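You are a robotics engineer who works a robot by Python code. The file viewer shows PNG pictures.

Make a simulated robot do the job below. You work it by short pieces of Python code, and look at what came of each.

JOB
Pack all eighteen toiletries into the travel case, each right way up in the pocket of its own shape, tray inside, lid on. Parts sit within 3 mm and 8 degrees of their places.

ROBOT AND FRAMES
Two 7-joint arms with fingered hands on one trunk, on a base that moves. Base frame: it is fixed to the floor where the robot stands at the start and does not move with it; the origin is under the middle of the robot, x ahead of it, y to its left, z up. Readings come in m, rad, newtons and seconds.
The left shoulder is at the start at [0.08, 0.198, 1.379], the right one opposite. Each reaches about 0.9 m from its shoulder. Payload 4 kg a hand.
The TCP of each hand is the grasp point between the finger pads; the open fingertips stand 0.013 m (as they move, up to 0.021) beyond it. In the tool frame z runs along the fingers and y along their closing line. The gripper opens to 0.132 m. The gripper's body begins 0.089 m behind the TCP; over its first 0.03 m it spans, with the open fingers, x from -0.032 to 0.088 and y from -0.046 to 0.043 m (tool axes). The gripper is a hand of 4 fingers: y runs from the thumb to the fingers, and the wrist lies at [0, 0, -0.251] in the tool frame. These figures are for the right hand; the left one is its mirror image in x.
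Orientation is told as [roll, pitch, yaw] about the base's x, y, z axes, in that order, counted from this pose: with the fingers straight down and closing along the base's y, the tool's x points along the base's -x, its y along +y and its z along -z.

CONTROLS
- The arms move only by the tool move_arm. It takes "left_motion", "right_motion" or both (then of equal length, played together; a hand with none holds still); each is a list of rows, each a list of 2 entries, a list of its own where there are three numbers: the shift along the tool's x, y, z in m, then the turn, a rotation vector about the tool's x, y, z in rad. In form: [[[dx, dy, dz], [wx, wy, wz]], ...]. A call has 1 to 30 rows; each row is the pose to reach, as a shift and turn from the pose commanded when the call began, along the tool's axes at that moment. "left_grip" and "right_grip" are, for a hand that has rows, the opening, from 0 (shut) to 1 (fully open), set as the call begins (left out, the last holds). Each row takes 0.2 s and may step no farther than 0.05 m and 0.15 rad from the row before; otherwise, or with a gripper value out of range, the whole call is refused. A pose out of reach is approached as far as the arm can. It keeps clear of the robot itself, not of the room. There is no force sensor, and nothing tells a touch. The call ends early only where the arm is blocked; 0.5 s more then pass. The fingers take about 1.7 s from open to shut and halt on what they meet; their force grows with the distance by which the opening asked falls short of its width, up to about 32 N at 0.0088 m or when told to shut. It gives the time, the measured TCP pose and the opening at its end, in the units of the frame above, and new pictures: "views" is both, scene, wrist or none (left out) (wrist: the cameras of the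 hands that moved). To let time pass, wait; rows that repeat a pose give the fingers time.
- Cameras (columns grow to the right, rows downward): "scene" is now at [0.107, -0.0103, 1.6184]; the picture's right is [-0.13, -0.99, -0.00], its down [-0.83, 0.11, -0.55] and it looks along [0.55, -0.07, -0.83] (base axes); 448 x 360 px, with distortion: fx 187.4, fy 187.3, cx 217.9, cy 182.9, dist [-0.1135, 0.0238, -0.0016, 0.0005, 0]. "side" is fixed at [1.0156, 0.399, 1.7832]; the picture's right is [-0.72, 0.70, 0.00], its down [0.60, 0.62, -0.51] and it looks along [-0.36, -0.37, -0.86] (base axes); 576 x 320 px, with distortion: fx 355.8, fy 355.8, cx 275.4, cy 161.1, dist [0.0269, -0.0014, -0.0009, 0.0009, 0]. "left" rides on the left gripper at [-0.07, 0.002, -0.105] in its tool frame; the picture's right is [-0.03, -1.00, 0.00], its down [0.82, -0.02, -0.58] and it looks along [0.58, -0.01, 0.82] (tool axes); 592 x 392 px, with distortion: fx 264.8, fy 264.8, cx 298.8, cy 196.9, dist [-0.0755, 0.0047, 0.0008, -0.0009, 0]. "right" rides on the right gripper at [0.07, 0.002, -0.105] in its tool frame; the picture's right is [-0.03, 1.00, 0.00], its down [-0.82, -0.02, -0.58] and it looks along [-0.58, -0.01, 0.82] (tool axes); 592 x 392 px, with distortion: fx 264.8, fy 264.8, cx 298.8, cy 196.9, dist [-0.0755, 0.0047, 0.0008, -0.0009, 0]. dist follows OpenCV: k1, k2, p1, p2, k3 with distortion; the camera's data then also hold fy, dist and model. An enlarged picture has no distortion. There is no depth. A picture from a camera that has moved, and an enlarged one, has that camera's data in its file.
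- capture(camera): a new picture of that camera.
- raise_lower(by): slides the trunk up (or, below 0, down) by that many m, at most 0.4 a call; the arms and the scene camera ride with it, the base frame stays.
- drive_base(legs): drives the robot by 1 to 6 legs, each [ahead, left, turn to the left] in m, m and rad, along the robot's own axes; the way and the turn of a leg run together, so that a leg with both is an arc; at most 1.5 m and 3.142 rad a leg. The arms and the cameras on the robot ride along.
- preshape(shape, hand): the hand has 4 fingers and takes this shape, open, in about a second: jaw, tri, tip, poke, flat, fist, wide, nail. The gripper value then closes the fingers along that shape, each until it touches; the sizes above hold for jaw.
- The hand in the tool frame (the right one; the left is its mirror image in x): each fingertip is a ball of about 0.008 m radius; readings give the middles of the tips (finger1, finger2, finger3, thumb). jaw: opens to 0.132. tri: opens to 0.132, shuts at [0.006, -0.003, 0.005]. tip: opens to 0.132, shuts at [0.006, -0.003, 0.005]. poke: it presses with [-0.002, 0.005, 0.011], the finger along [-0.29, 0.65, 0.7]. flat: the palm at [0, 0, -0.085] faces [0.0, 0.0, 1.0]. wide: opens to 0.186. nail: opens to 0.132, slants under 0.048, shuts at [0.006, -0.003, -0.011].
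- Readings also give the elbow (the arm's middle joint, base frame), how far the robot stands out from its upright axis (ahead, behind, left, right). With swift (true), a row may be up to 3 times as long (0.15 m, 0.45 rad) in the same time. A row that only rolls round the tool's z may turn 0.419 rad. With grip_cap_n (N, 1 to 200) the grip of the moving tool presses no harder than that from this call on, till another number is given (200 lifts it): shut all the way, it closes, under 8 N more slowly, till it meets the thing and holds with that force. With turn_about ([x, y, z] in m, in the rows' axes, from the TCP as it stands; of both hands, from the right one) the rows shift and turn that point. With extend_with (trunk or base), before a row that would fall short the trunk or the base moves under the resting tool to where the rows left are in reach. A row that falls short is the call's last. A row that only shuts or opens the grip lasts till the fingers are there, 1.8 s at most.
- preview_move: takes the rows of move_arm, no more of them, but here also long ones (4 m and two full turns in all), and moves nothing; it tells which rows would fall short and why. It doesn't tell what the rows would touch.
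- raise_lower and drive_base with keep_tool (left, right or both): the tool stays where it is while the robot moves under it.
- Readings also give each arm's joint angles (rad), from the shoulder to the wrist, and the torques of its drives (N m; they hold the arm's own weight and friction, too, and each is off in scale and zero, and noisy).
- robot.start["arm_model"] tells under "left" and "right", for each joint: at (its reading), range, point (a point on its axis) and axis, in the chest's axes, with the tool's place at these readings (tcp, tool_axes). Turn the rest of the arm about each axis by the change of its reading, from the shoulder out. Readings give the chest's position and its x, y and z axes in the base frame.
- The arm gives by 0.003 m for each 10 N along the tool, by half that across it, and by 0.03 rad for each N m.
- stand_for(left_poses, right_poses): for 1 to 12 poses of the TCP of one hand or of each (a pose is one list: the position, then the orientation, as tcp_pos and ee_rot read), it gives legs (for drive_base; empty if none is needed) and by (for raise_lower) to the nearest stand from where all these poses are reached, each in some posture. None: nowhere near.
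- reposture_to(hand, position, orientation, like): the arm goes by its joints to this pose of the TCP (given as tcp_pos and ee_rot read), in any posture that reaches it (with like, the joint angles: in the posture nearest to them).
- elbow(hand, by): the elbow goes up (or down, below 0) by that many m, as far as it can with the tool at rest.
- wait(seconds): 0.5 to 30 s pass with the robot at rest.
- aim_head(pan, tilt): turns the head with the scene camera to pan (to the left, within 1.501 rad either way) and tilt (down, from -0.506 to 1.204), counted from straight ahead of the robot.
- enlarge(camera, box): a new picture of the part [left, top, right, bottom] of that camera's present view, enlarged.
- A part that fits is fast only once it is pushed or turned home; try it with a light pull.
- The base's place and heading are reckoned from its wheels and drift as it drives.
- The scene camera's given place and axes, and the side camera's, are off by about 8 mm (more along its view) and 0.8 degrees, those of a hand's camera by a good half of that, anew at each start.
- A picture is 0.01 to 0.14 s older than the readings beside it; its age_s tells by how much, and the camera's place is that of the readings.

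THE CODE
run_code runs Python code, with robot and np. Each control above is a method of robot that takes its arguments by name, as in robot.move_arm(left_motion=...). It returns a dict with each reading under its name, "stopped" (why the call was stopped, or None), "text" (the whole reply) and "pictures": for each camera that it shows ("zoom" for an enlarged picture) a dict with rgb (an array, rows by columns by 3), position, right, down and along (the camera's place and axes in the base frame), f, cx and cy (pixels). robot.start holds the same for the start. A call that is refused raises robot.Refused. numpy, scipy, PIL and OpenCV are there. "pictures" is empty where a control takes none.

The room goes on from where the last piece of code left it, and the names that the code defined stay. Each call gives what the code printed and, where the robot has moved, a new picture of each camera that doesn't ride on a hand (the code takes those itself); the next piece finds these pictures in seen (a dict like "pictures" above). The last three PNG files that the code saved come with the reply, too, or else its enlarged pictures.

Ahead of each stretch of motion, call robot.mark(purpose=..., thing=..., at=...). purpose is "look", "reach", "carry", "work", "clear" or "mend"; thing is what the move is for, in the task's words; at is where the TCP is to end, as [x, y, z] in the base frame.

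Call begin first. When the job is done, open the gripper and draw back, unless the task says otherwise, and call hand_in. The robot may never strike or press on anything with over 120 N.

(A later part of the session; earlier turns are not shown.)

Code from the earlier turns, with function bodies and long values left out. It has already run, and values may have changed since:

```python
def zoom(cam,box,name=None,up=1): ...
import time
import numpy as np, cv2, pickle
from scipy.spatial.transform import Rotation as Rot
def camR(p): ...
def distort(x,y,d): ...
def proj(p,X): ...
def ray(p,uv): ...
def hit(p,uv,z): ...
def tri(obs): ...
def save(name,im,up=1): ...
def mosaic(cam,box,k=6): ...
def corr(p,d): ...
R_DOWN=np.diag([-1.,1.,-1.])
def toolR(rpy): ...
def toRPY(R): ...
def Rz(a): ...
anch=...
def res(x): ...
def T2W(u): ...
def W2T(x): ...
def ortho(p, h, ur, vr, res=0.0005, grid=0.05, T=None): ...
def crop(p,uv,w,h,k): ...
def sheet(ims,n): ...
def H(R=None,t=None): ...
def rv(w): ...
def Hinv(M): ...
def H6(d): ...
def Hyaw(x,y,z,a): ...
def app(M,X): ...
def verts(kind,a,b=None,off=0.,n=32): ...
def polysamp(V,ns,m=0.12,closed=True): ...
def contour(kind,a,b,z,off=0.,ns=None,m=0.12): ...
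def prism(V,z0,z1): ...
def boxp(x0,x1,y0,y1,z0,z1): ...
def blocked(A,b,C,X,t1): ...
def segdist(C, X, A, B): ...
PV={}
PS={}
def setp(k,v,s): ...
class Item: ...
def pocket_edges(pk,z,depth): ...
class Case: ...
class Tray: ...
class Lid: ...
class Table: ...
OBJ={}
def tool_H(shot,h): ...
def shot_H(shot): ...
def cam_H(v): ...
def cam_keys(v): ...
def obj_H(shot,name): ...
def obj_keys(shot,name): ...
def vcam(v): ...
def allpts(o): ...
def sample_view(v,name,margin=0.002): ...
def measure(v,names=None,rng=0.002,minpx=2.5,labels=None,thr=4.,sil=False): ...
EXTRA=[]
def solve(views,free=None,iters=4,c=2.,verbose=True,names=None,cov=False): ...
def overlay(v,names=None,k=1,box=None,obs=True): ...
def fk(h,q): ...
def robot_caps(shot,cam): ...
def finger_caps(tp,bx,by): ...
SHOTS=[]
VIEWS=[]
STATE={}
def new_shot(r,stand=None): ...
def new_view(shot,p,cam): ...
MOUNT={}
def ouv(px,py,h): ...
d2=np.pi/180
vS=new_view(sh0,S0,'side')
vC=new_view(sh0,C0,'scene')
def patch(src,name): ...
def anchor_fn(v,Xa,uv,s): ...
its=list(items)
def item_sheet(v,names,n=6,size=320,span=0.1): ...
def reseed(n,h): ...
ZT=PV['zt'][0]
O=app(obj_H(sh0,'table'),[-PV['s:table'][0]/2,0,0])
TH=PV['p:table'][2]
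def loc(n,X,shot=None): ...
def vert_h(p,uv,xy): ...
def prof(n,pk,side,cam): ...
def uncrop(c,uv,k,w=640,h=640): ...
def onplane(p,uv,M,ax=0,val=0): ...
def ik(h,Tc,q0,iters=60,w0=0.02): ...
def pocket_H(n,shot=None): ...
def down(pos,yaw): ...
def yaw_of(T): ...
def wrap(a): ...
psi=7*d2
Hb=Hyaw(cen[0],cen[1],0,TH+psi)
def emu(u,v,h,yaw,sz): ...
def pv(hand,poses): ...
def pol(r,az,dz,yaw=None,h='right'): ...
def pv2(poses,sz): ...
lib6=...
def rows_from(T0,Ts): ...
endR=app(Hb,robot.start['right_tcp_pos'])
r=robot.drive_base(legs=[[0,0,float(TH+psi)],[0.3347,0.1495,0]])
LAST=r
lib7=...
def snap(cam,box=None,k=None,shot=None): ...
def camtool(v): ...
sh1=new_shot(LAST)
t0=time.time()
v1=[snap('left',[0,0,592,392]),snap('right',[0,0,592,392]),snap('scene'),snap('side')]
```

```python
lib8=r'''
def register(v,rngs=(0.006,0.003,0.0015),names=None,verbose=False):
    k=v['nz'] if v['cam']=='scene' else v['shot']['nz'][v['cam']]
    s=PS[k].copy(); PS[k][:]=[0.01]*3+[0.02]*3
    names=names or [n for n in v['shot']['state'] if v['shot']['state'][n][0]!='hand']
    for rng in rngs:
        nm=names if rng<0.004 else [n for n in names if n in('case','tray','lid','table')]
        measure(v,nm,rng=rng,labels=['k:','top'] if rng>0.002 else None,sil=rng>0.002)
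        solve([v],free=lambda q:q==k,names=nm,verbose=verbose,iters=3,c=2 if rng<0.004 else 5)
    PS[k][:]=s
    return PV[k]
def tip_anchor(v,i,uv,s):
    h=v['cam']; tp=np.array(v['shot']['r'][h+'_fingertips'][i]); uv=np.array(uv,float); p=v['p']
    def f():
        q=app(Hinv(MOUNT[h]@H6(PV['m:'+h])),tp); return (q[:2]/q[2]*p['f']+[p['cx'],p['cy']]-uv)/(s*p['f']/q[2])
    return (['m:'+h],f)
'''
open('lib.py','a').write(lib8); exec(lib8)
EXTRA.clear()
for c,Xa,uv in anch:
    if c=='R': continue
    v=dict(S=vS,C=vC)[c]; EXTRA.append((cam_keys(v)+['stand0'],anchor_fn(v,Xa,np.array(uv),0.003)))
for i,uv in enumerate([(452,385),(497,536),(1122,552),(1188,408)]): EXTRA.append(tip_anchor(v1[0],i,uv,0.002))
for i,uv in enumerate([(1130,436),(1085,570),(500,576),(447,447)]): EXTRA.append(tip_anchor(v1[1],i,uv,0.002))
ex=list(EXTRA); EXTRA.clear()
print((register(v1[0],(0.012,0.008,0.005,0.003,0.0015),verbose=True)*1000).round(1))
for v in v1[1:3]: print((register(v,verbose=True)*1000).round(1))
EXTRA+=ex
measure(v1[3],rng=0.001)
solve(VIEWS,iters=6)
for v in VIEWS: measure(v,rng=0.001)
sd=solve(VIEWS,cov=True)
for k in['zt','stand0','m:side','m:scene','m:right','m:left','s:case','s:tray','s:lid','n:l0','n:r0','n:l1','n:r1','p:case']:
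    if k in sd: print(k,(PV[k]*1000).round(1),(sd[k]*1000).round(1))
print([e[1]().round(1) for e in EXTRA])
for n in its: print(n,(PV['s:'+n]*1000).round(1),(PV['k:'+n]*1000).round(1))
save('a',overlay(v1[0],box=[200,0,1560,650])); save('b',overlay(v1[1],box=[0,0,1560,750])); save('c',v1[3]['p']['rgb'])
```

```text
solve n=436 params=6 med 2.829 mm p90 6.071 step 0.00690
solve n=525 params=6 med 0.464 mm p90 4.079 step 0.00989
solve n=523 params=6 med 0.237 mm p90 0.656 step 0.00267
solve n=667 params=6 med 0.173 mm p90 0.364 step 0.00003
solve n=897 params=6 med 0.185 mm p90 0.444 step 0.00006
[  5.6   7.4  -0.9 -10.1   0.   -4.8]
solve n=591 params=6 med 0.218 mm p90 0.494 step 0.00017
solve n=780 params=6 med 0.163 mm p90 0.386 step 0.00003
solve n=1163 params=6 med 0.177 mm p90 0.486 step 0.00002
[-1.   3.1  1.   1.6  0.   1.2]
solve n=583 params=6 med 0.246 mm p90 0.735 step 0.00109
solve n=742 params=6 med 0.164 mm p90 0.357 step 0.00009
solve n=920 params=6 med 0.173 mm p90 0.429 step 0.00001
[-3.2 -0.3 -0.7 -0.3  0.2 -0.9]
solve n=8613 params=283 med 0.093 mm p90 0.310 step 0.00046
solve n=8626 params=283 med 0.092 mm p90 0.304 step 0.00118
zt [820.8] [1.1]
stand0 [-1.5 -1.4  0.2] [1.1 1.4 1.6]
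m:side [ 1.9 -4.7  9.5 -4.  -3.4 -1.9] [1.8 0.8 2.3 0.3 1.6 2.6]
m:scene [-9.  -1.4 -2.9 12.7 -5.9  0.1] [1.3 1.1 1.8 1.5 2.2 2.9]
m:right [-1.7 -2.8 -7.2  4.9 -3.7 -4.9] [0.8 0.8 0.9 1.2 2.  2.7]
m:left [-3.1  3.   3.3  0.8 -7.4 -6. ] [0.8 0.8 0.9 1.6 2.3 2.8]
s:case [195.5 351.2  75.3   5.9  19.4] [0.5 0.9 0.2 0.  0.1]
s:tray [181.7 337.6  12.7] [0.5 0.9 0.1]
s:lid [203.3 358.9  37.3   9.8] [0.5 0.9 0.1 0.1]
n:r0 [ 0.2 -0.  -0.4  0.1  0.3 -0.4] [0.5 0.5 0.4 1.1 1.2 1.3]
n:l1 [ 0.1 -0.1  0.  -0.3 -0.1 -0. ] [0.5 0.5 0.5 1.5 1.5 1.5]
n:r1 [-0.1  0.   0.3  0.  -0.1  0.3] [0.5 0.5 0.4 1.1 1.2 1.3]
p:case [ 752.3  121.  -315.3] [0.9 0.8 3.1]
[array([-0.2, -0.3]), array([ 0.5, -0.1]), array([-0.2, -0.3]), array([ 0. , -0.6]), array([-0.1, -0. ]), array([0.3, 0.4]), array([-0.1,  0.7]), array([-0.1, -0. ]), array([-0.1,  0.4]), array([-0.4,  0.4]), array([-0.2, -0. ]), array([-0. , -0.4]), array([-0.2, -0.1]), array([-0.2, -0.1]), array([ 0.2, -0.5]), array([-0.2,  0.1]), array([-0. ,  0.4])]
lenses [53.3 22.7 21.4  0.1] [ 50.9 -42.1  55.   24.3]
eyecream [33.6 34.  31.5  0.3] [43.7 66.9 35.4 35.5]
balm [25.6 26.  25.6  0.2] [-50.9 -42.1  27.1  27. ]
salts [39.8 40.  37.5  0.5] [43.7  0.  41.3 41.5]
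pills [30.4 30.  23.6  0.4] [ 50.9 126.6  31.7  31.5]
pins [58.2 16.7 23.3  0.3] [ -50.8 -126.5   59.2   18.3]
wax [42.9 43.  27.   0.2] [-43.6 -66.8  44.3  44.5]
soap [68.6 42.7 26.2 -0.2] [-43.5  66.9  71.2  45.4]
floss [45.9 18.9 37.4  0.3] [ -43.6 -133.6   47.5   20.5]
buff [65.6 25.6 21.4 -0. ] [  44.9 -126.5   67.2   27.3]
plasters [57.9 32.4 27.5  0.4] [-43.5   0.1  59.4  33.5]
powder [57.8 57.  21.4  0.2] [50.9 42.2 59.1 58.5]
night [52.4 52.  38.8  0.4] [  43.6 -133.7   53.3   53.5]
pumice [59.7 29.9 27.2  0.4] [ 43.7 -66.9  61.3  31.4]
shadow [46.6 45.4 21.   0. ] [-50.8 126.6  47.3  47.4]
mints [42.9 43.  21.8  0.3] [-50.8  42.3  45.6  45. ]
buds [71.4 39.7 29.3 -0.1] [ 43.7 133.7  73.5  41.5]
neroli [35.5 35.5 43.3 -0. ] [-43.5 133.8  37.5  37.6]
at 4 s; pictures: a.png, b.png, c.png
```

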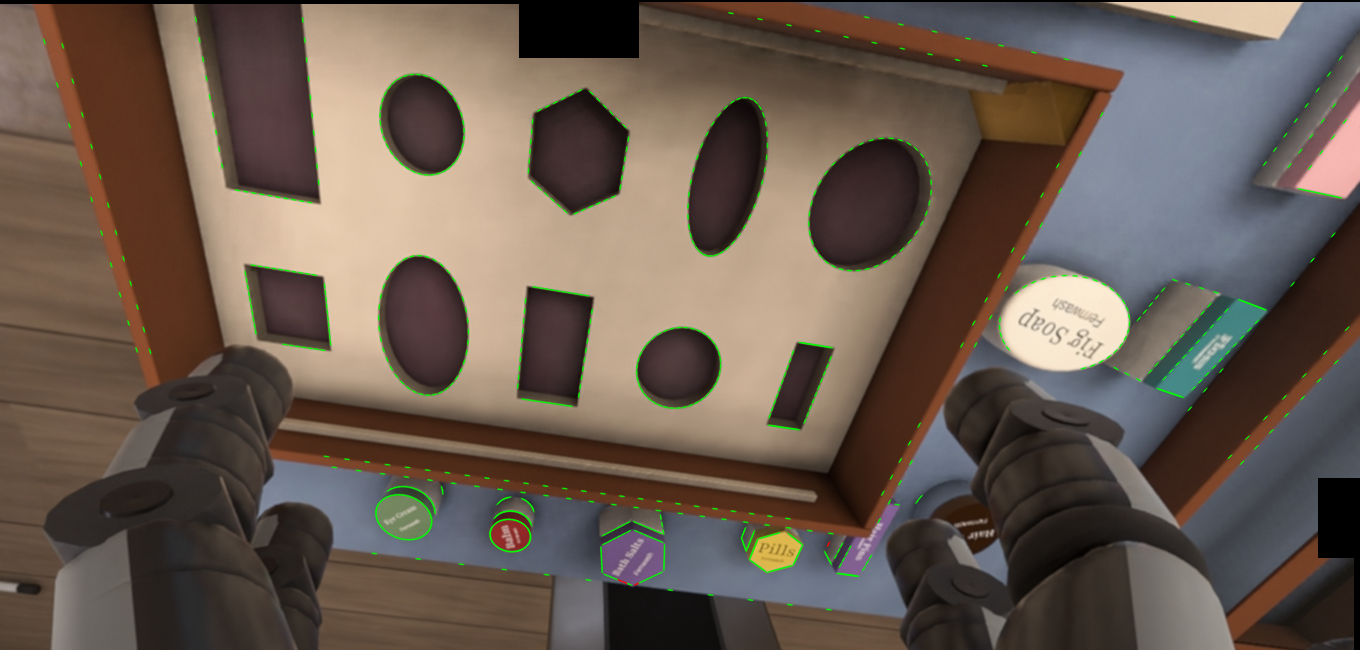

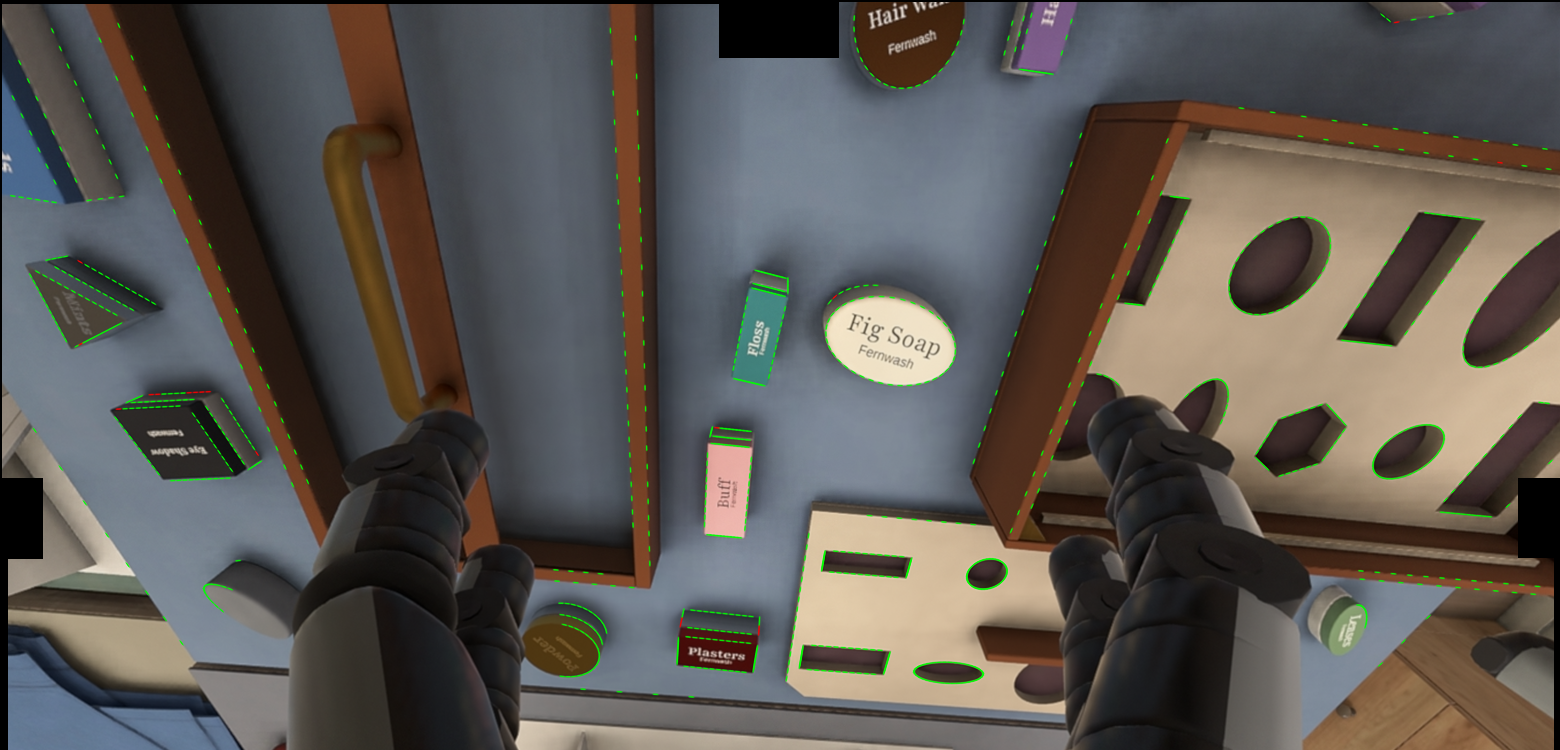

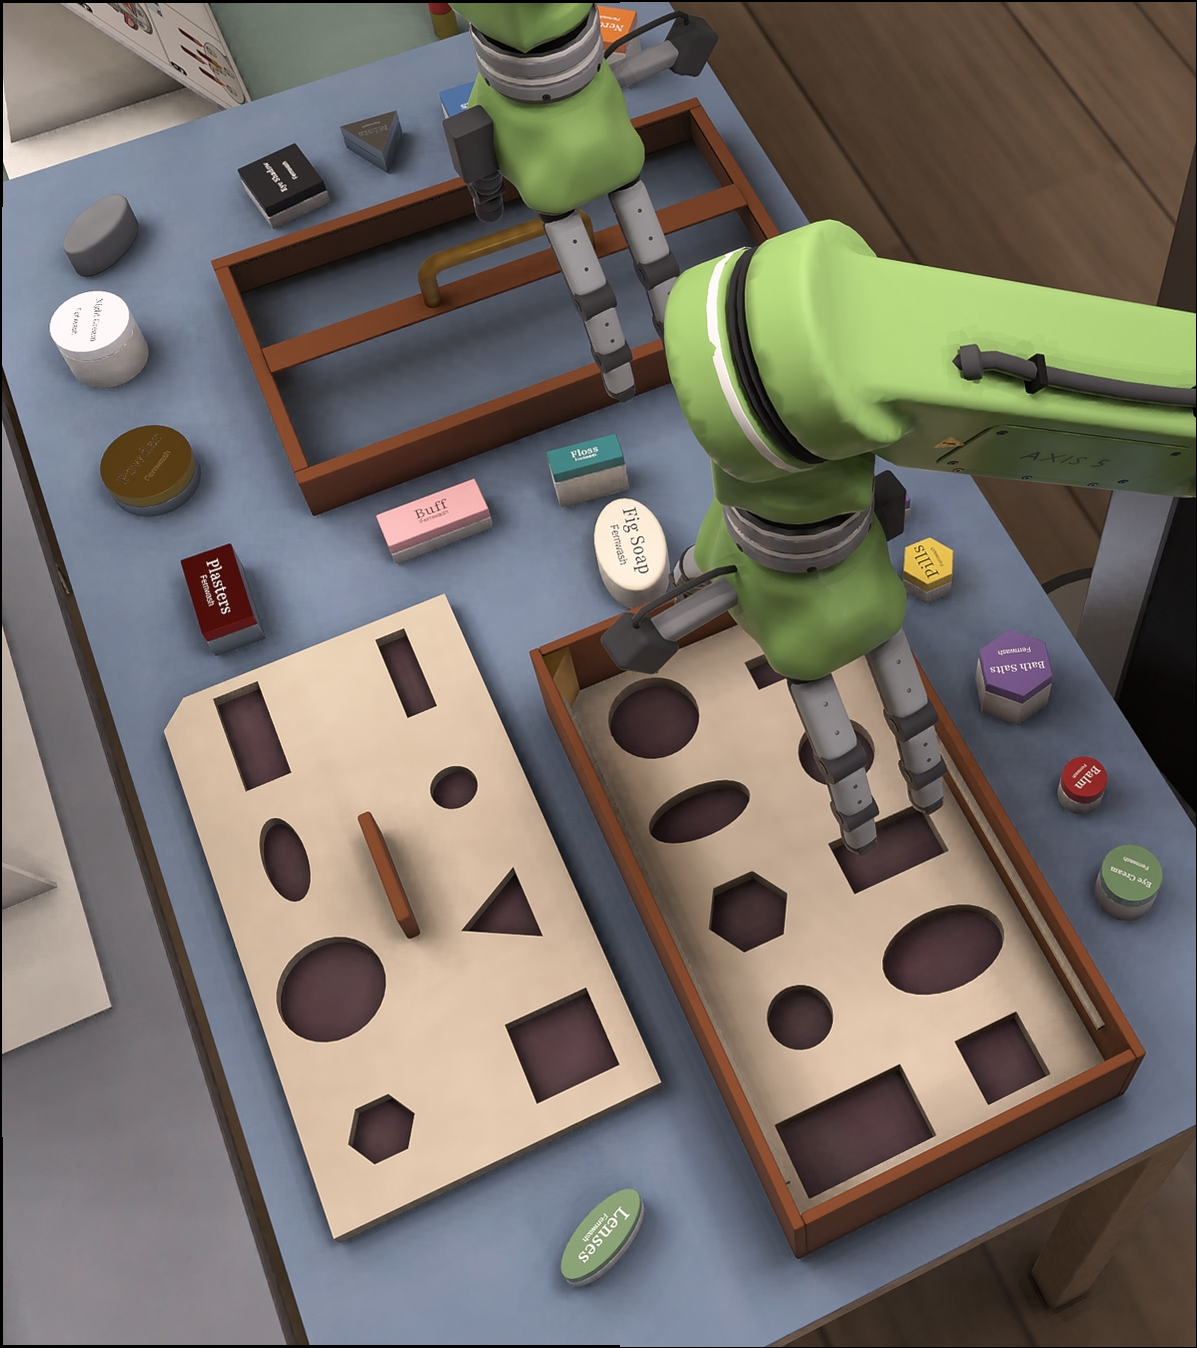

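```python
def tool_ray_plane(v,uv,x):
    M=MOUNT[v['cam']]@H6(PV['m:'+v['cam']]); p=v['p']; d=M[:3,:3]@np.array([(uv[0]-p['cx'])/p['f'],(uv[1]-p['cy'])/p['f'],1]); C=M[:3,3]
    return C+d*(x-C[0])/d[0]
for x in[0.027,0.029]:
    print(x)
    for nm,uv in[('dist',(391,392)),('dist out',(335,403)),('dist in',(445,383)),('mid',(337,499)),('mid out',(245,520)),('mid in',(418,482)),('th dist',(1264,417)),('th out',(1322,432)),('f2 dist',(1161,584))]:
        print(' L',nm,(tool_ray_plane(v1[0],uv,-x if nm[:2]!='f2' else 0.036-x)*1000).round(1))
    for nm,uv in[('dist',(1174,450)),('dist out',(1233,463)),('mid',(1233,555)),('mid out',(1310,580)),('th dist',(392,461)),('th out',(345,474))]:
        print(' R',nm,(tool_ray_plane(v1[1],uv,x)*1000).round(1))
# view of the hands from the other hand and side
save('a',sheet([crop(v1[3]['p'],(830,680),700,700,2),crop(v1[3]['p'],(580,220),700,700,1.8),crop(v1[2]['p'],(290,250),700,700,3.5),crop(v1[2]['p'],(630,270),700,700,3.5)],2))
```

```text
0.027
 L dist [-27.   68.5 -18. ]
 L dist out [-27.   74.3 -22.6]
 L dist in [-27.   62.1 -13.8]
 L mid [-27.   57.7 -48.3]
 L mid out [-27.   64.8 -52.9]
 L mid in [-27.   50.6 -44.2]
 L th dist [-27.  -69.7 -18.1]
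 L th out [-27.  -75.3 -23.1]
 L f2 dist [  9.  -68.1 -17.3]
 R dist [ 27.   68.2 -18. ]
 R dist out [ 27.   75.3 -22.9]
 R mid [ 27.   60.2 -47.3]
 R mid out [ 27.   66.5 -52.5]
 R th dist [ 27.  -70.4 -16.3]
 R th out [ 27.  -76.2 -20.7]
0.029
 L dist [-29.   65.2 -22.6]
 L dist out [-29.   70.8 -26.9]
 L dist in [-29.   59.2 -18.6]
 L mid [-29.   55.  -51.3]
 L mid out [-29.   61.7 -55.6]
 L mid in [-29.   48.3 -47.4]
 L th dist [-29.  -65.6 -22.7]
 L th out [-29.  -70.9 -27.3]
 L f2 dist [  7.  -66.  -19.6]
 R dist [ 29.   65.5 -21.6]
 R dist out [ 29.   72.3 -26.3]
 R mid [ 29.   57.9 -49.7]
 R mid out [ 29.   63.9 -54.8]
 R th dist [ 29.  -67.5 -20. ]
 R th out [ 29.  -73.  -24.3]
at 4 s; pictures: a.png
```

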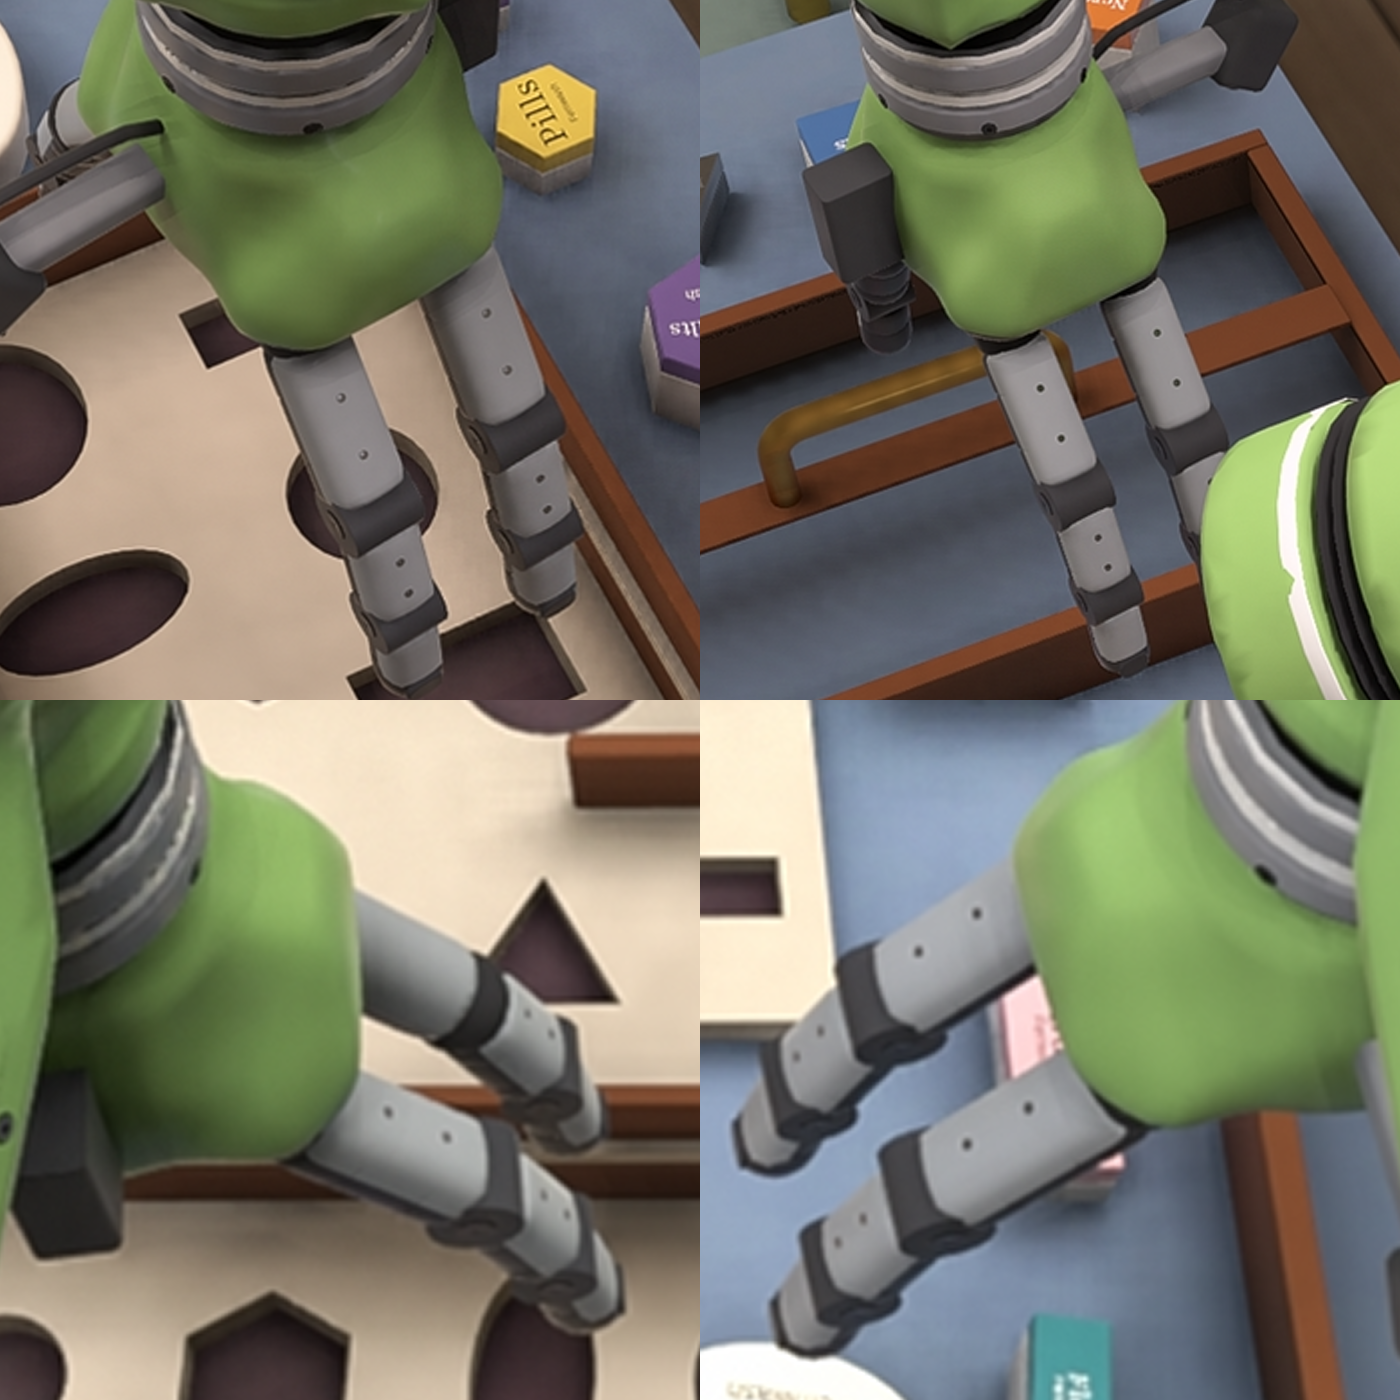

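```python
lib9=r'''
def split(T,ref=0.):
    z=T[:3,2]; ax=np.cross([0,0,-1.],z); s=np.linalg.norm(ax); tilt=ax/s*np.arcsin(min(s,1)) if s>1e-12 else np.zeros(3)
    R=rv(tilt).T@T[:3,:3]; y=np.arctan2(-R[0,1],R[1,1])
    return np.r_[T[:3,3],ref+wrap(y-ref),tilt[:2]]
def join(x): return H(rv([x[4],x[5],0])@Rz(x[3])@R_DOWN,x[:3])
def W(u,v,h,yaw,tilt=(0,0)): return np.r_[T2W([u,v,h]),TH+yaw*d2,tilt]
def Tstr(x): return np.r_[W2T(x[:3]).round(4),round((x[3]-TH)/d2,2),(np.array(x[4:6])/d2).round(2)]
def path(x0,wps,speeds=None,rad=0.03,acc=0.4,nmin=0):
    X=[np.array(x0,float)]+[np.array(w,float) for w in wps]; n=len(X)-1
    speeds=speeds or [0.045]*n
    if np.isscalar(speeds): speeds=[speeds]*n
    rads=rad if not np.isscalar(rad) else [rad]*(n-1)
    L=[max(np.linalg.norm(X[i+1][:3]-X[i][:3]),1e-9) for i in range(n)]
    D=[X[0]];V=[speeds[0]]
    for i in range(n):
        f1=min(rads[i]/L[i],0.5 if i>0 else 0.8) if i<n-1 else 0
        a=D[-1]; b=X[i+1]+(X[i]-X[i+1])*f1
        for t in np.linspace(0,1,60)[1:]: D.append(a+(b-a)*t); V.append(speeds[i])
        if i<n-1:
            c=X[i+1]+(X[i+2]-X[i+1])*min(rads[i]/L[i+1],0.5 if i+1<n-1 else 0.8)
            for t in np.linspace(0,1,40)[1:]: D.append((1-t)**2*b+2*t*(1-t)*X[i+1]+t*t*c); V.append(speeds[i]+(speeds[i+1]-speeds[i])*t)
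    D=np.array(D); dD=np.diff(D,axis=0)
    ds=np.maximum(np.linalg.norm(dD[:,:3],axis=1)/0.045,np.linalg.norm(dD[:,3:],axis=1)/0.138)+1e-9
    vm=np.minimum(1,ds/(np.linalg.norm(dD[:,:3],axis=1)/np.array(V[1:])+1e-12))
    v=np.r_[0,np.minimum(vm[:-1],vm[1:]),0]
    for i in range(1,len(v)): v[i]=min(v[i],np.sqrt(v[i-1]**2+2*acc*ds[i-1]))
    for i in range(len(v)-2,-1,-1): v[i]=min(v[i],np.sqrt(v[i+1]**2+2*acc*ds[i]))
    t=np.r_[0,np.cumsum(2*ds/(v[:-1]+v[1:]))]; N=max(int(np.ceil(t[-1]-0.05)),1,nmin)
    ts=np.linspace(0,t[-1],N+1)[1:]
    return np.stack([np.interp(ts,t,D[:,j]) for j in range(6)],1)
def jaw_tips(g,h='right'):
    y=0.008+0.066*g; z=0.005+0.032*g*(1-g); s=1 if h=='right' else -1
    return np.array([[0.018*s,y,z],[-0.018*s,y,z],[-0.018*s,-y,z],[0.018*s,-y,z]])
def finger_chain(tp,bx,by):
    base=np.array([0.018*bx,0.031*by,-0.092]); d=tp-base; L=np.linalg.norm(d); bul=np.sqrt(max(0.1065**2-L*L,0))*0.42
    n=np.array([0,d[2],-d[1]])*by; n/=np.linalg.norm(n)
    return [base,base+d*0.47+n*bul,base+d*0.78+n*bul*0.72,tp]
def finger_caps(tp,bx,by):
    c=finger_chain(tp,bx,by); return [(c[3],c[2],0.0105),(c[2],c[2],0.0135),(c[2],c[1],0.013),(c[1],c[0],0.0155)]
def hand_spheres(h,tips):
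    sx=1 if h=='right' else -1; S=[]
    for tp,(bx,by) in zip(tips,[(1,1),(-1,1),(-1,-1),(1,-1)]):
        c=finger_chain(np.array(tp),bx*sx,by)
        for a,b,r0,r1,n in[(3,2,0.008,0.009,5),(2,1,0.009,0.01,6),(1,0,0.01,0.011,7)]:
            for t in np.linspace(0,1,n): S.append(np.r_[c[a]+(c[b]-c[a])*t,r0+(r1-r0)*t])
    for x in(-0.02,0.02):
        for y in(-0.03,0,0.03): S.append([x,y,-0.105,0.018])
    S+=[[0.072*sx,0,-0.107,0.02],[-0.04*sx,0,-0.11,0.02],[0,0,-0.16,0.05],[0,0,-0.25,0.09]]
    return np.array(S)
def sdist(A,b,X):
    d=X@A.T-b; side=d[:,:-2].max(1); vert=d[:,-2:].max(1)
    if len(A)==6: side=np.where(side>0,np.linalg.norm(np.maximum(d[:,:4],0),axis=1),side)
    return np.where((side>0)&(vert>0),np.hypot(side,vert),np.maximum(side,vert))
def clearance(h,xs,tips,skip=(),held=None,show=0.012):
    S=hand_spheres(h,tips); shot=dict(SHOTS[-1],state=STATE); out={}
    groups=[('hand',S)]
    if held:
        Mh=Hinv(tool_H(shot,h))@obj_H(shot,held); groups.append(('held',np.c_[app(Mh,allpts(OBJ[held])),np.zeros(len(allpts(OBJ[held])))]))
    xs=np.array(xs)
    if len(xs)>1: xs=np.stack([np.interp(np.arange(0,len(xs)-0.9,0.25),np.arange(len(xs)),xs[:,j]) for j in range(6)],1)
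    for gname,S in groups:
        Xw=np.vstack([app(join(x),S[:,:3]) for x in xs]); rr=np.tile(S[:,3],len(xs))
        d=Xw[:,2]-rr-PV['zt'][0]; out[gname+':table']=(d.min(),int(d.argmin()//len(S)//4))
        for n in STATE:
            if n=='table' or n==held or n in skip or STATE[n][0]=='hand': continue
            if held and STATE[n][0]=='on' and STATE[n][3]==held: continue
            Xl=app(Hinv(obj_H(shot,n)),Xw); sol=OBJ[n].solids()
            for j,(A,b) in enumerate(sol):
                d=sdist(A,b,Xl)-rr; key=gname+':'+n+('' if len(sol)==1 else str(j)); out[key]=(d.min(),int(d.argmin()//len(S)//4))
    return {k:(round(float(v[0])*1000,1),v[1]) for k,v in out.items() if v[0]<show}
CMD={};LOG=[]
def plan_rows(plans): return {h+'_motion':rows_from(join(CMD[h]),[join(x) for x in xs]) for h,xs in plans.items()}
def preview(plans):
    t=robot.preview_move(**plan_rows(plans))['text']; return t.split('\n')[0] if 'every row' in t else t
def reading(r,h): return split(H(toolR(r[h+'_ee_rot']),r[h+'_tcp_pos']),CMD[h][3])
def run(plans,grip=None,cap=None,check=True,**kw):
    global LAST
    if check:
        t=preview(plans)
        if 'every row' not in t: raise RuntimeError(t)
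    a=plan_rows(plans)
    for h,g in (grip or {}).items(): a[h+'_grip']=float(g)
    if cap: a['grip_cap_n']=cap
    r=robot.move_arm(**a,**kw); LAST=r
    for h,xs in plans.items():
        CMD[h]=np.array(xs[-1]); e=reading(r,h)-CMD[h]
        print(h,'n=%d t=%.1f'%(len(xs),r['t']),'at',Tstr(CMD[h]),'read-cmd',(e*1000).round(1),'w %.4f'%r[h+'_width'],'chest %.4f'%r['chest position'][2])
    if r['stopped']: print('STOPPED',r['stopped'],r['text'])
    LOG.append((new_shot(r),{h:CMD[h].copy() for h in CMD})); return r
def mark(purpose,thing,x): robot.mark(purpose=purpose,thing=thing,at=[float(round(t,4)) for t in x[:3]])
def actual(h,shot=None): return split(tool_H(shot or SHOTS[-1],h),CMD[h][3])
def item_x(n):
    M=obj_H(dict(SHOTS[-1],state=STATE),n); return M[:3,3],np.arctan2(M[1,0],M[0,0])
def sync():
    global ZT,O,TH
    ZT=PV['zt'][0]; O=app(obj_H(SHOTS[-1],'table'),[-PV['s:table'][0]/2,0,0]); TH=PV['p:table'][2]
'''
open('lib.py','a').write(lib9); exec(lib9)
np.set_printoptions(suppress=True,linewidth=200)
sync()
for h in['left','right']: CMD[h]=split(tool_H(sh1,h)); CMD[h][4:]=0; print(h,Tstr(CMD[h]))
pe,_=item_x('eyecream')
xg=np.r_[pe[:2],ZT+0.024+0.0085,TH+30*d2,0,0]; xh=xg+[0,0,0.04,0,0,0]
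pl=path(CMD['left'],[W(0.13,0.31,0.15,25),xh+[0,0,0.05,0,0,0],xh])
print(len(pl),preview({'left':pl}),clearance('left',pl,jaw_tips(0.6,'left')),clearance('left',[xh,xg],jaw_tips(0.25,'left')))
print(preview({'left':np.vstack([pl,[xg,xg+[0,0,0.075,0,0,0],W(0.13,0.345,0.125,30),W(0.257,0.3395,0.12,30),W(0.257,0.3395,0.04,30)]])}))
```

```text
left [0.2114 0.2546 0.2149 7.34   0.     0.    ]
right [ 0.2115 -0.0297  0.2146  7.43    0.      0.    ]
8 every row is in reach {'hand:case0': (10.0, 5), 'hand:case4': (10.5, 7)} {'hand:eyecream': (5.7, 0), 'hand:balm': (10.9, 1)}
every row is in reach
at 4 s; pictures: scene, side
```

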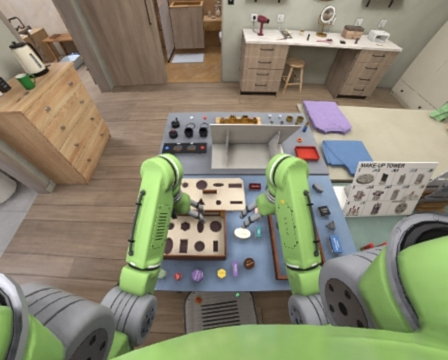

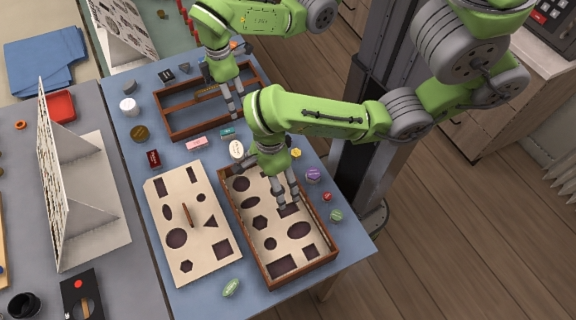

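```python
mark('reach','eye cream',xg)
r=run({'left':pl},grip={'left':0.25})
print(r['left_fingertips'],r['left_joint angles'],r['left_elbow'])
v=snap('left'); print((camtool(v)*1000).round(1))
print((register(v,verbose=True)*1000).round(1))
save('a',overlay(v))
```

```text
left n=8 t=5.8 at [ 0.0581  0.3496  0.0725 30.      0.      0.    ] read-cmd [-1.2 -0.3  1.2 -0.5 -1.6  2.7] w 0.0331 chest 1.3735
[[-0.018, 0.0189, 0.0039], [0.0186, 0.0196, 0.0036], [0.0183, -0.0191, 0.0045], [-0.0183, -0.0262, 0.0051]] [0.068, -0.96, 0.689, 2.087, 2.307, 2.292, -2.079] [0.3246, 0.2807, 1.1061]
[-0.1  0.6  0.3  2.  -0.5 -0.9]
solve n=77 params=6 med 0.038 mm p90 0.135 step 0.00002
solve n=103 params=6 med 0.058 mm p90 0.330 step 0.00001
solve n=158 params=6 med 0.090 mm p90 0.357 step 0.00002
[ 0.   0.2 -0.8  0.  -2.4 -0.5]
at 6 s; pictures: scene, side, a.png
```

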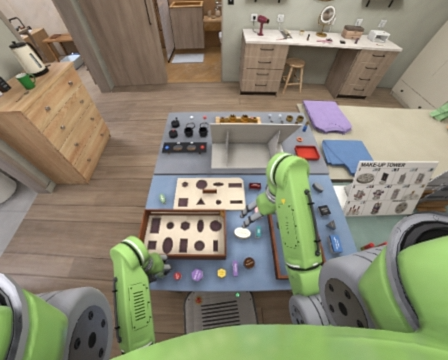

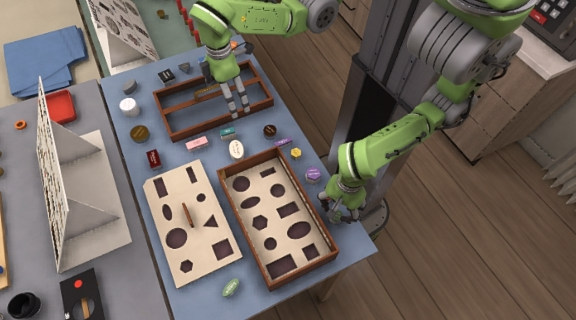

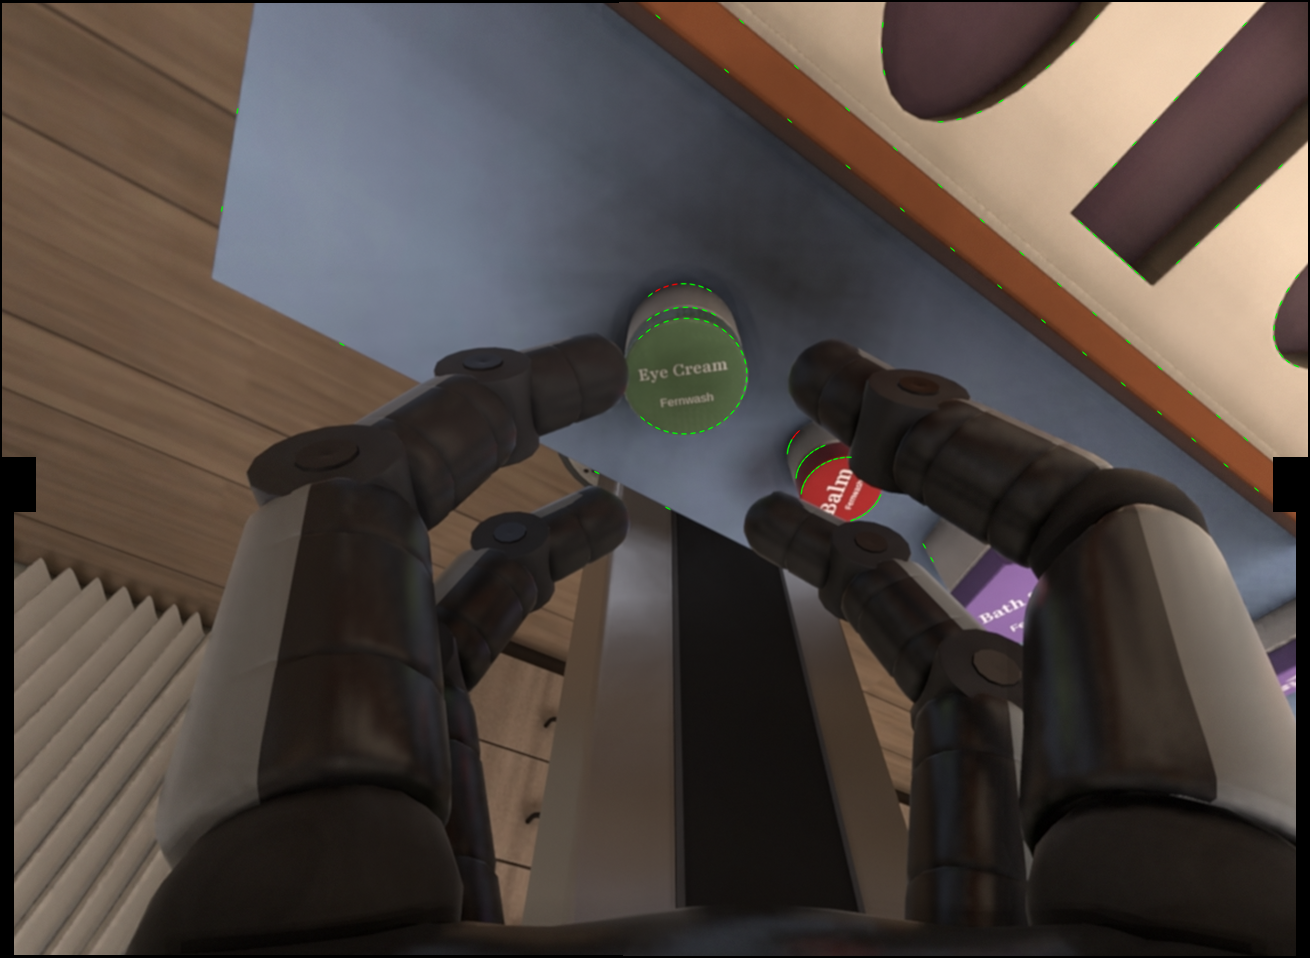

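```python
vE=v
for nm,uv,x in[('dist',(482,364),-.027),('dist out',(436,370),-.027),('mid',(328,454),-.027),('mid out',(248,470),-.027),('tip',(597,368),-.018),('th dist',(918,387),-.027),('th tip',(822,378),-.018),('f2 dist',(510,533),.009),('f2 tip',(600,517),.018),('f3 dist',(869,542),.009),('f3 mid',(997,665),.009),('f3 tip',(773,520),.018)]:
    print(nm,(tool_ray_plane(v,uv,x)*1000).round(1))
print(LAST['text'])
p=vcam(v); T=tool_H(SHOTS[-1],'left'); print(proj(p,app(T,LAST['left_fingertips'])).round(0))
v2=snap('side',[230,140,390,260],5); save('a',v2['p']['rgb'],2)
```

```text
dist [-27.   36.  -12.6]
dist out [-27.   42.6 -15.6]
mid [-27.   47.3 -42.3]
mid out [-27.   54.8 -46.4]
tip [-18.   19.4   8.7]
th dist [-27.  -34.8 -16.9]
th tip [-18.  -26.2   6.9]
f2 dist [  9.   35.9 -12.1]
f2 tip [18.  19.8  6. ]
f3 dist [  9.  -36.7 -12. ]
f3 mid [  9.  -48.6 -42.5]
f3 tip [ 18.  -21.2   6.6]
t: 5.8
left_tcp_pos: [0.6271, 0.2421, 0.8945]
left_ee_rot: [-0.001, 0.003, 0.206]
left_width: 0.0331
left_shape: jaw
left_fingertips: [[-0.018, 0.0189, 0.0039], [0.0186, 0.0196, 0.0036], [0.0183, -0.0191, 0.0045], [-0.0183, -0.0262, 0.0051]]
left_joint angles: [0.068, -0.96, 0.689, 2.087, 2.307, 2.292, -2.079]
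left_joint torques: [-0.33, -2.58, 5.59, 4.95, -0.08, -0.04, 0.05]
left_elbow: [0.3246, 0.2807, 1.1061]
right_tcp_pos: [0.6539, -0.1657, 1.0362]
right_ee_rot: [0.0, 0.001, -0.187]
right_width: 0.1319
right_shape: jaw
right_fingertips: [[0.0182, 0.074, 0.0053], [-0.0177, 0.0745, 0.0046], [-0.0182, -0.0738, 0.005], [0.0177, -0.0742, 0.0051]]
right_joint angles: [-0.038, -1.1, 1.679, 1.473, 1.871, 2.836, 0.337]
right_joint torques: [-1.27, 0.73, 10.91, 5.71, -0.08, -0.14, -0.14]
right_elbow: [0.3664, -0.1222, 1.1771]
left joints allow a turn about the tool's z of: [1.047, -5.236]
trunk travel left (down, up): [-0.788, 0.052]
robot x, y, heading: [0.3552, 0.0814, -0.194]
stands out: [0.397, 0.275, 0.275, 0.275]
chest position: [0.3559, 0.0825, 1.3735]
chest axes: [[0.9823, -0.1875, -0.0004], [0.1875, 0.9823, -0.0001], [0.0004, 0.0, 1.0]]
head pan, tilt: [-0.133, 0.986]
[[597. 378.]
 [600. 525.]
 [765. 526.]
 [824. 380.]]
at 6 s; pictures: a.png
```

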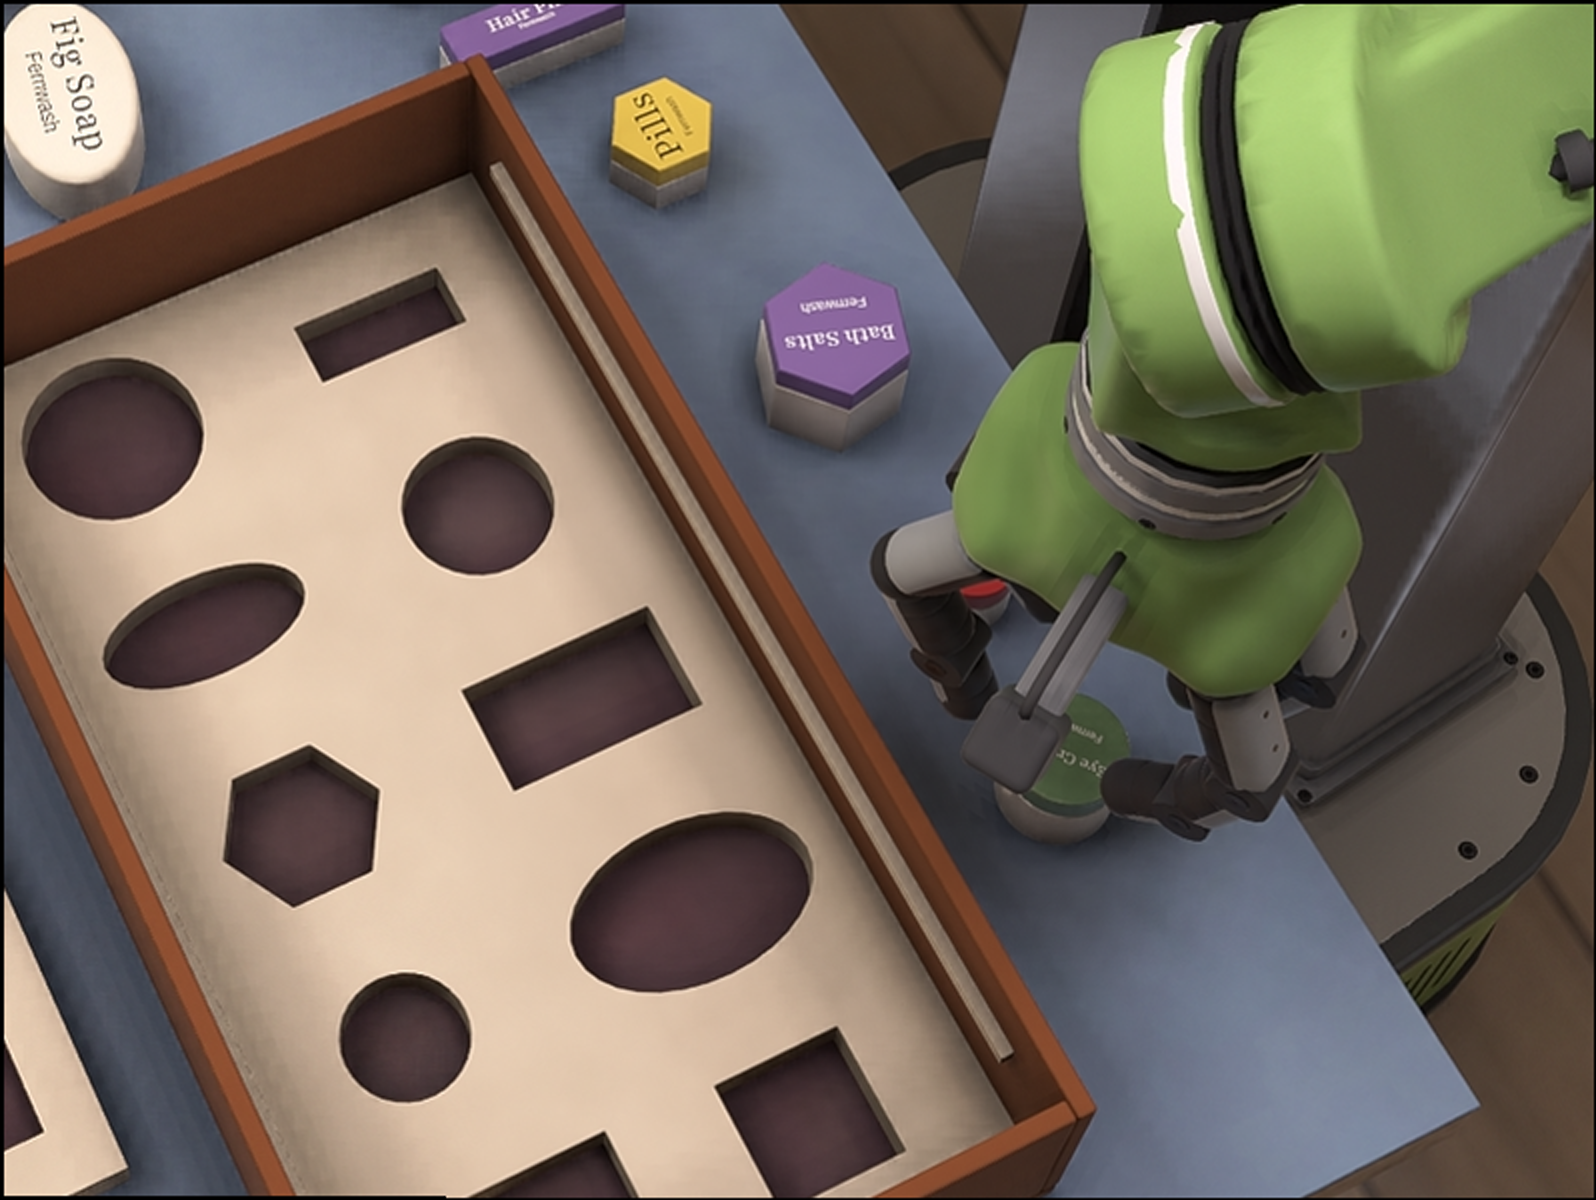

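```python
print(tool_ray_plane(vE,(1118,535),-0.018).round(4), tool_ray_plane(v1[0],(1290,565),-0.018).round(4))
T=tool_H(SHOTS[-1],'left'); pS=vcam(v2)
for nm,uvE,uvS in[('th mid',(1118,535),(897/2,562/2)),('th dist',(918,387),(930/2,665/2)),('f1 dist',(482,364),(1187/2,828/2)),('f1 mid',(328,454),(1240/2,805/2))]:
    X_,e=tri([(vcam(vE),uvE),(pS,uvS)]); print(nm,(app(Hinv(T),X_)*1000).round(1),(e*1000).round(1))
lib10=r'''
from scipy.optimize import brentq
FB=(0.0284,-0.090);FL=(0.0514,0.032,0.0237)
def planar(m,k=0.71,d0=-5.):
    a=np.radians([0,m,m+d0+(m+16.2)*k]); return np.vstack([[0,0],np.cumsum(np.stack([np.sin(a),np.cos(a)],1)*np.array(FL)[:,None],0)])
def finger_chain(tp,bx,by,thumb=False):
    base=np.array([0.018*bx,FB[0]*by,FB[1]]); d=tp-base; L=np.linalg.norm(d)
    kk=(-0.2,0.) if thumb else (0.71,-5.)
    f=lambda m:np.linalg.norm(planar(m,*kk)[-1])-L
    m=-8. if f(-8.)<0 else (brentq(f,-120,-8.) if f(-120)<0 else -120)
    c=planar(m,*kk); e=c[-1]/np.linalg.norm(c[-1]); al=c@e*L/np.linalg.norm(c[-1]); ou=c@np.array([e[1],-e[0]])
    n=np.array([0,d[2],-d[1]])*by; n*=np.sign(n[1]*by)/np.linalg.norm(n)
    return [base+d/L*a+n*o for a,o in zip(al,ou)]
FORDER=[(1,1,False),(-1,1,False),(-1,-1,False),(1,-1,True)]
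def finger_caps(tp,bx,by,thumb=False):
    c=finger_chain(tp,bx,by,thumb); return [(c[3],c[2],0.0105),(c[2],c[2],0.0135),(c[2],c[1],0.0125),(c[1],c[1],0.015),(c[1],c[0],0.0145)]
def hand_spheres(h,tips):
    sx=1 if h=='right' else -1; S=[]
    for tp,(bx,by,th) in zip(tips,FORDER):
        c=finger_chain(np.array(tp),bx*sx,by,th)
        for a,b,r0,r1,n in[(3,2,0.008,0.009,5),(2,1,0.009,0.01,6),(1,0,0.01,0.011,7)]:
            for t in np.linspace(0,1,n): S.append(np.r_[c[a]+(c[b]-c[a])*t,r0+(r1-r0)*t])
    for x in(-0.02,0.02):
        for y in(-0.03,0,0.03): S.append([x,y,-0.105,0.018])
    S+=[[0.072*sx,0,-0.107,0.02],[-0.04*sx,0,-0.11,0.02],[0,0,-0.16,0.05],[0,0,-0.25,0.09]]
    return np.array(S)
def robot_caps(shot,cam):
    if ('caps',cam) in shot: return shot[('caps',cam)]
    r=shot['r']; out=[]; Ms=shot_H(shot); Mch=Ms@H(np.array(r['chest axes']).T,r['chest position'])
    for h in ['left','right']:
        T=tool_H(shot,h); sx=1 if h=='right' else -1
        for tp,(bx,by,th) in zip(r[h+'_fingertips'],FORDER):
            for A,B,rad in finger_caps(np.array(tp),bx*sx,by,th): out.append((A,B,rad,h))
        if cam!=h:
            out.append(([0,0,-0.125],[0,0,-0.25],0.062,h)); out.append(([0.07*sx,0,-0.11],[0.03*sx,0,-0.14],0.024,h))
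            _,pts,_=fk(h,r[h+'_joint angles']); pts=app(Mch,pts)
            for a,b in [(1,2),(2,3),(3,5)]:
                for s in range(2): out.append((pts[a]+(pts[b]-pts[a])*s/2,pts[a]+(pts[b]-pts[a])*(s+1)/2,0.066,None))
        else: out.append(([0.01*sx,-0.05,-0.105],[0.01*sx,0.05,-0.105],0.033,h))
    TT={h:tool_H(shot,h) for h in['left','right']}
    return [(app(TT[h],A),app(TT[h],B),rad) if h else (A,B,rad) for A,B,rad,h in out]
'''
open('lib.py','a').write(lib10); exec(lib10)
for tp,(bx,by,th) in zip(LAST['left_fingertips'],FORDER): print((np.array(finger_chain(np.array(tp),-bx,by,th))*1000).round(1).tolist())
print((np.array(finger_chain(np.array([.018,.074,.005]),1,1))*1000).round(1).tolist(),(np.array(finger_chain(np.array([.018,-.074,.005]),1,-1,True))*1000).round(1).tolist())
```

```text
[-0.018  -0.055  -0.0428] [-0.018  -0.0601 -0.0445]
th mid [-18.1 -55.3 -42.4] [0.4 0.4]
th dist [-24.6 -37.7 -10.7] [0.3 0.3]
f1 dist [-22.4  39.8  -0.8] [0.3 0.3]
f1 mid [-26.   49.  -39.7] [0.6 0.6]
[[-18.0, 28.4, -90.0], [-18.0, 47.7, -42.3], [-18.0, 35.9, -12.6], [-18.0, 18.9, 3.9]]
[[18.0, 28.4, -90.0], [18.3, 48.3, -42.6], [18.5, 36.7, -12.8], [18.6, 19.6, 3.6]]
[[18.0, -28.4, -90.0], [18.1, -47.3, -42.2], [18.2, -35.8, -12.3], [18.3, -19.1, 4.5]]
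[[-18.0, -28.4, -90.0], [-18.1, -51.8, -44.2], [-18.2, -35.3, -16.8], [-18.3, -26.2, 5.1]]
[[18.0, 28.4, -90.0], [18.0, 58.7, -48.5], [18.0, 68.9, -18.1], [18.0, 74.0, 5.0]] [[18.0, -28.4, -90.0], [18.0, -58.9, -48.6], [18.0, -67.3, -17.7], [18.0, -74.0, 5.0]]
at 6 s; pictures: none, as the robot has not moved
```

```python
_fc=finger_chain
def finger_chain(tp,bx,by,thumb=False):
    c=_fc(tp,bx,by,thumb)
    if thumb: c[1]=c[1]+[0,0.003*by,0.0015]
    return c
for w in VIEWS[-2:]: measure(w,rng=0.001)
solve(VIEWS,iters=2); sync()
print((PV['m:left']*1000).round(1),ZT,'actual-cmd',((actual('left')-CMD['left'])*1000).round(1))
def aim(h,x):
    # command that should bring the true pose to x
    return np.array(x)-(actual(h)-CMD[h])*[1,1,1,1,1,1]
pe,_=item_x('eyecream')
xg=np.r_[pe[:2],ZT+0.028,TH+8*d2,0,0]
pl=path(CMD['left'],[aim('left',xg)],0.015)
tp=np.array(LAST['left_fingertips'])+np.array([[0,1,0],[0,1,0],[0,-1,0],[0,-1,0]])*0.006
print(len(pl),clearance('left',pl,tp))
r=run({'left':pl},grip={'left':0.34}); print(r['left_fingertips'])
v=snap('left'); print((camtool(v)*1000).round(1)); print((register(v)*1000).round(1))
print('item in tool',(app(Hinv(tool_H(SHOTS[-1],'left')),item_x('eyecream')[0])*1000).round(1),'actual-cmd',((actual('left')-CMD['left'])*1000).round(1))
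save('a',overlay(v))
```

```text
solve n=9447 params=289 med 0.090 mm p90 0.300 step 0.00352
[-3.3  3.1  3.   1.5 -6.9 -6.2] 0.8205692819295851 actual-cmd [-1.2 -0.1  1.5 -0.3 -1.9  2.2]
6 {'hand:eyecream': (5.6, 5), 'hand:balm': (7.6, 5)}
left n=6 t=7.3 at [ 0.0592  0.3503  0.0265  8.02    0.11   -0.13  ] read-cmd [-2.1 -0.2 -0.4  1.  -0.   7. ] w 0.0447 chest 1.3735
[[-0.0179, 0.0299, 0.0052], [0.0174, 0.0305, 0.0055], [0.0178, -0.03, 0.0049], [-0.0178, -0.0299, 0.0048]]
[ 0.9  1.   0.8  0.7  0.1 -0.4]
[-0.9  5.9  0.8 35.5 10.7 -5.6]
item in tool [-0.4 -4.8 25.5] actual-cmd [ -0.2   5.5  -1.2   6.6 -33.2  23.6]
at 7 s; pictures: scene, side, a.png
```

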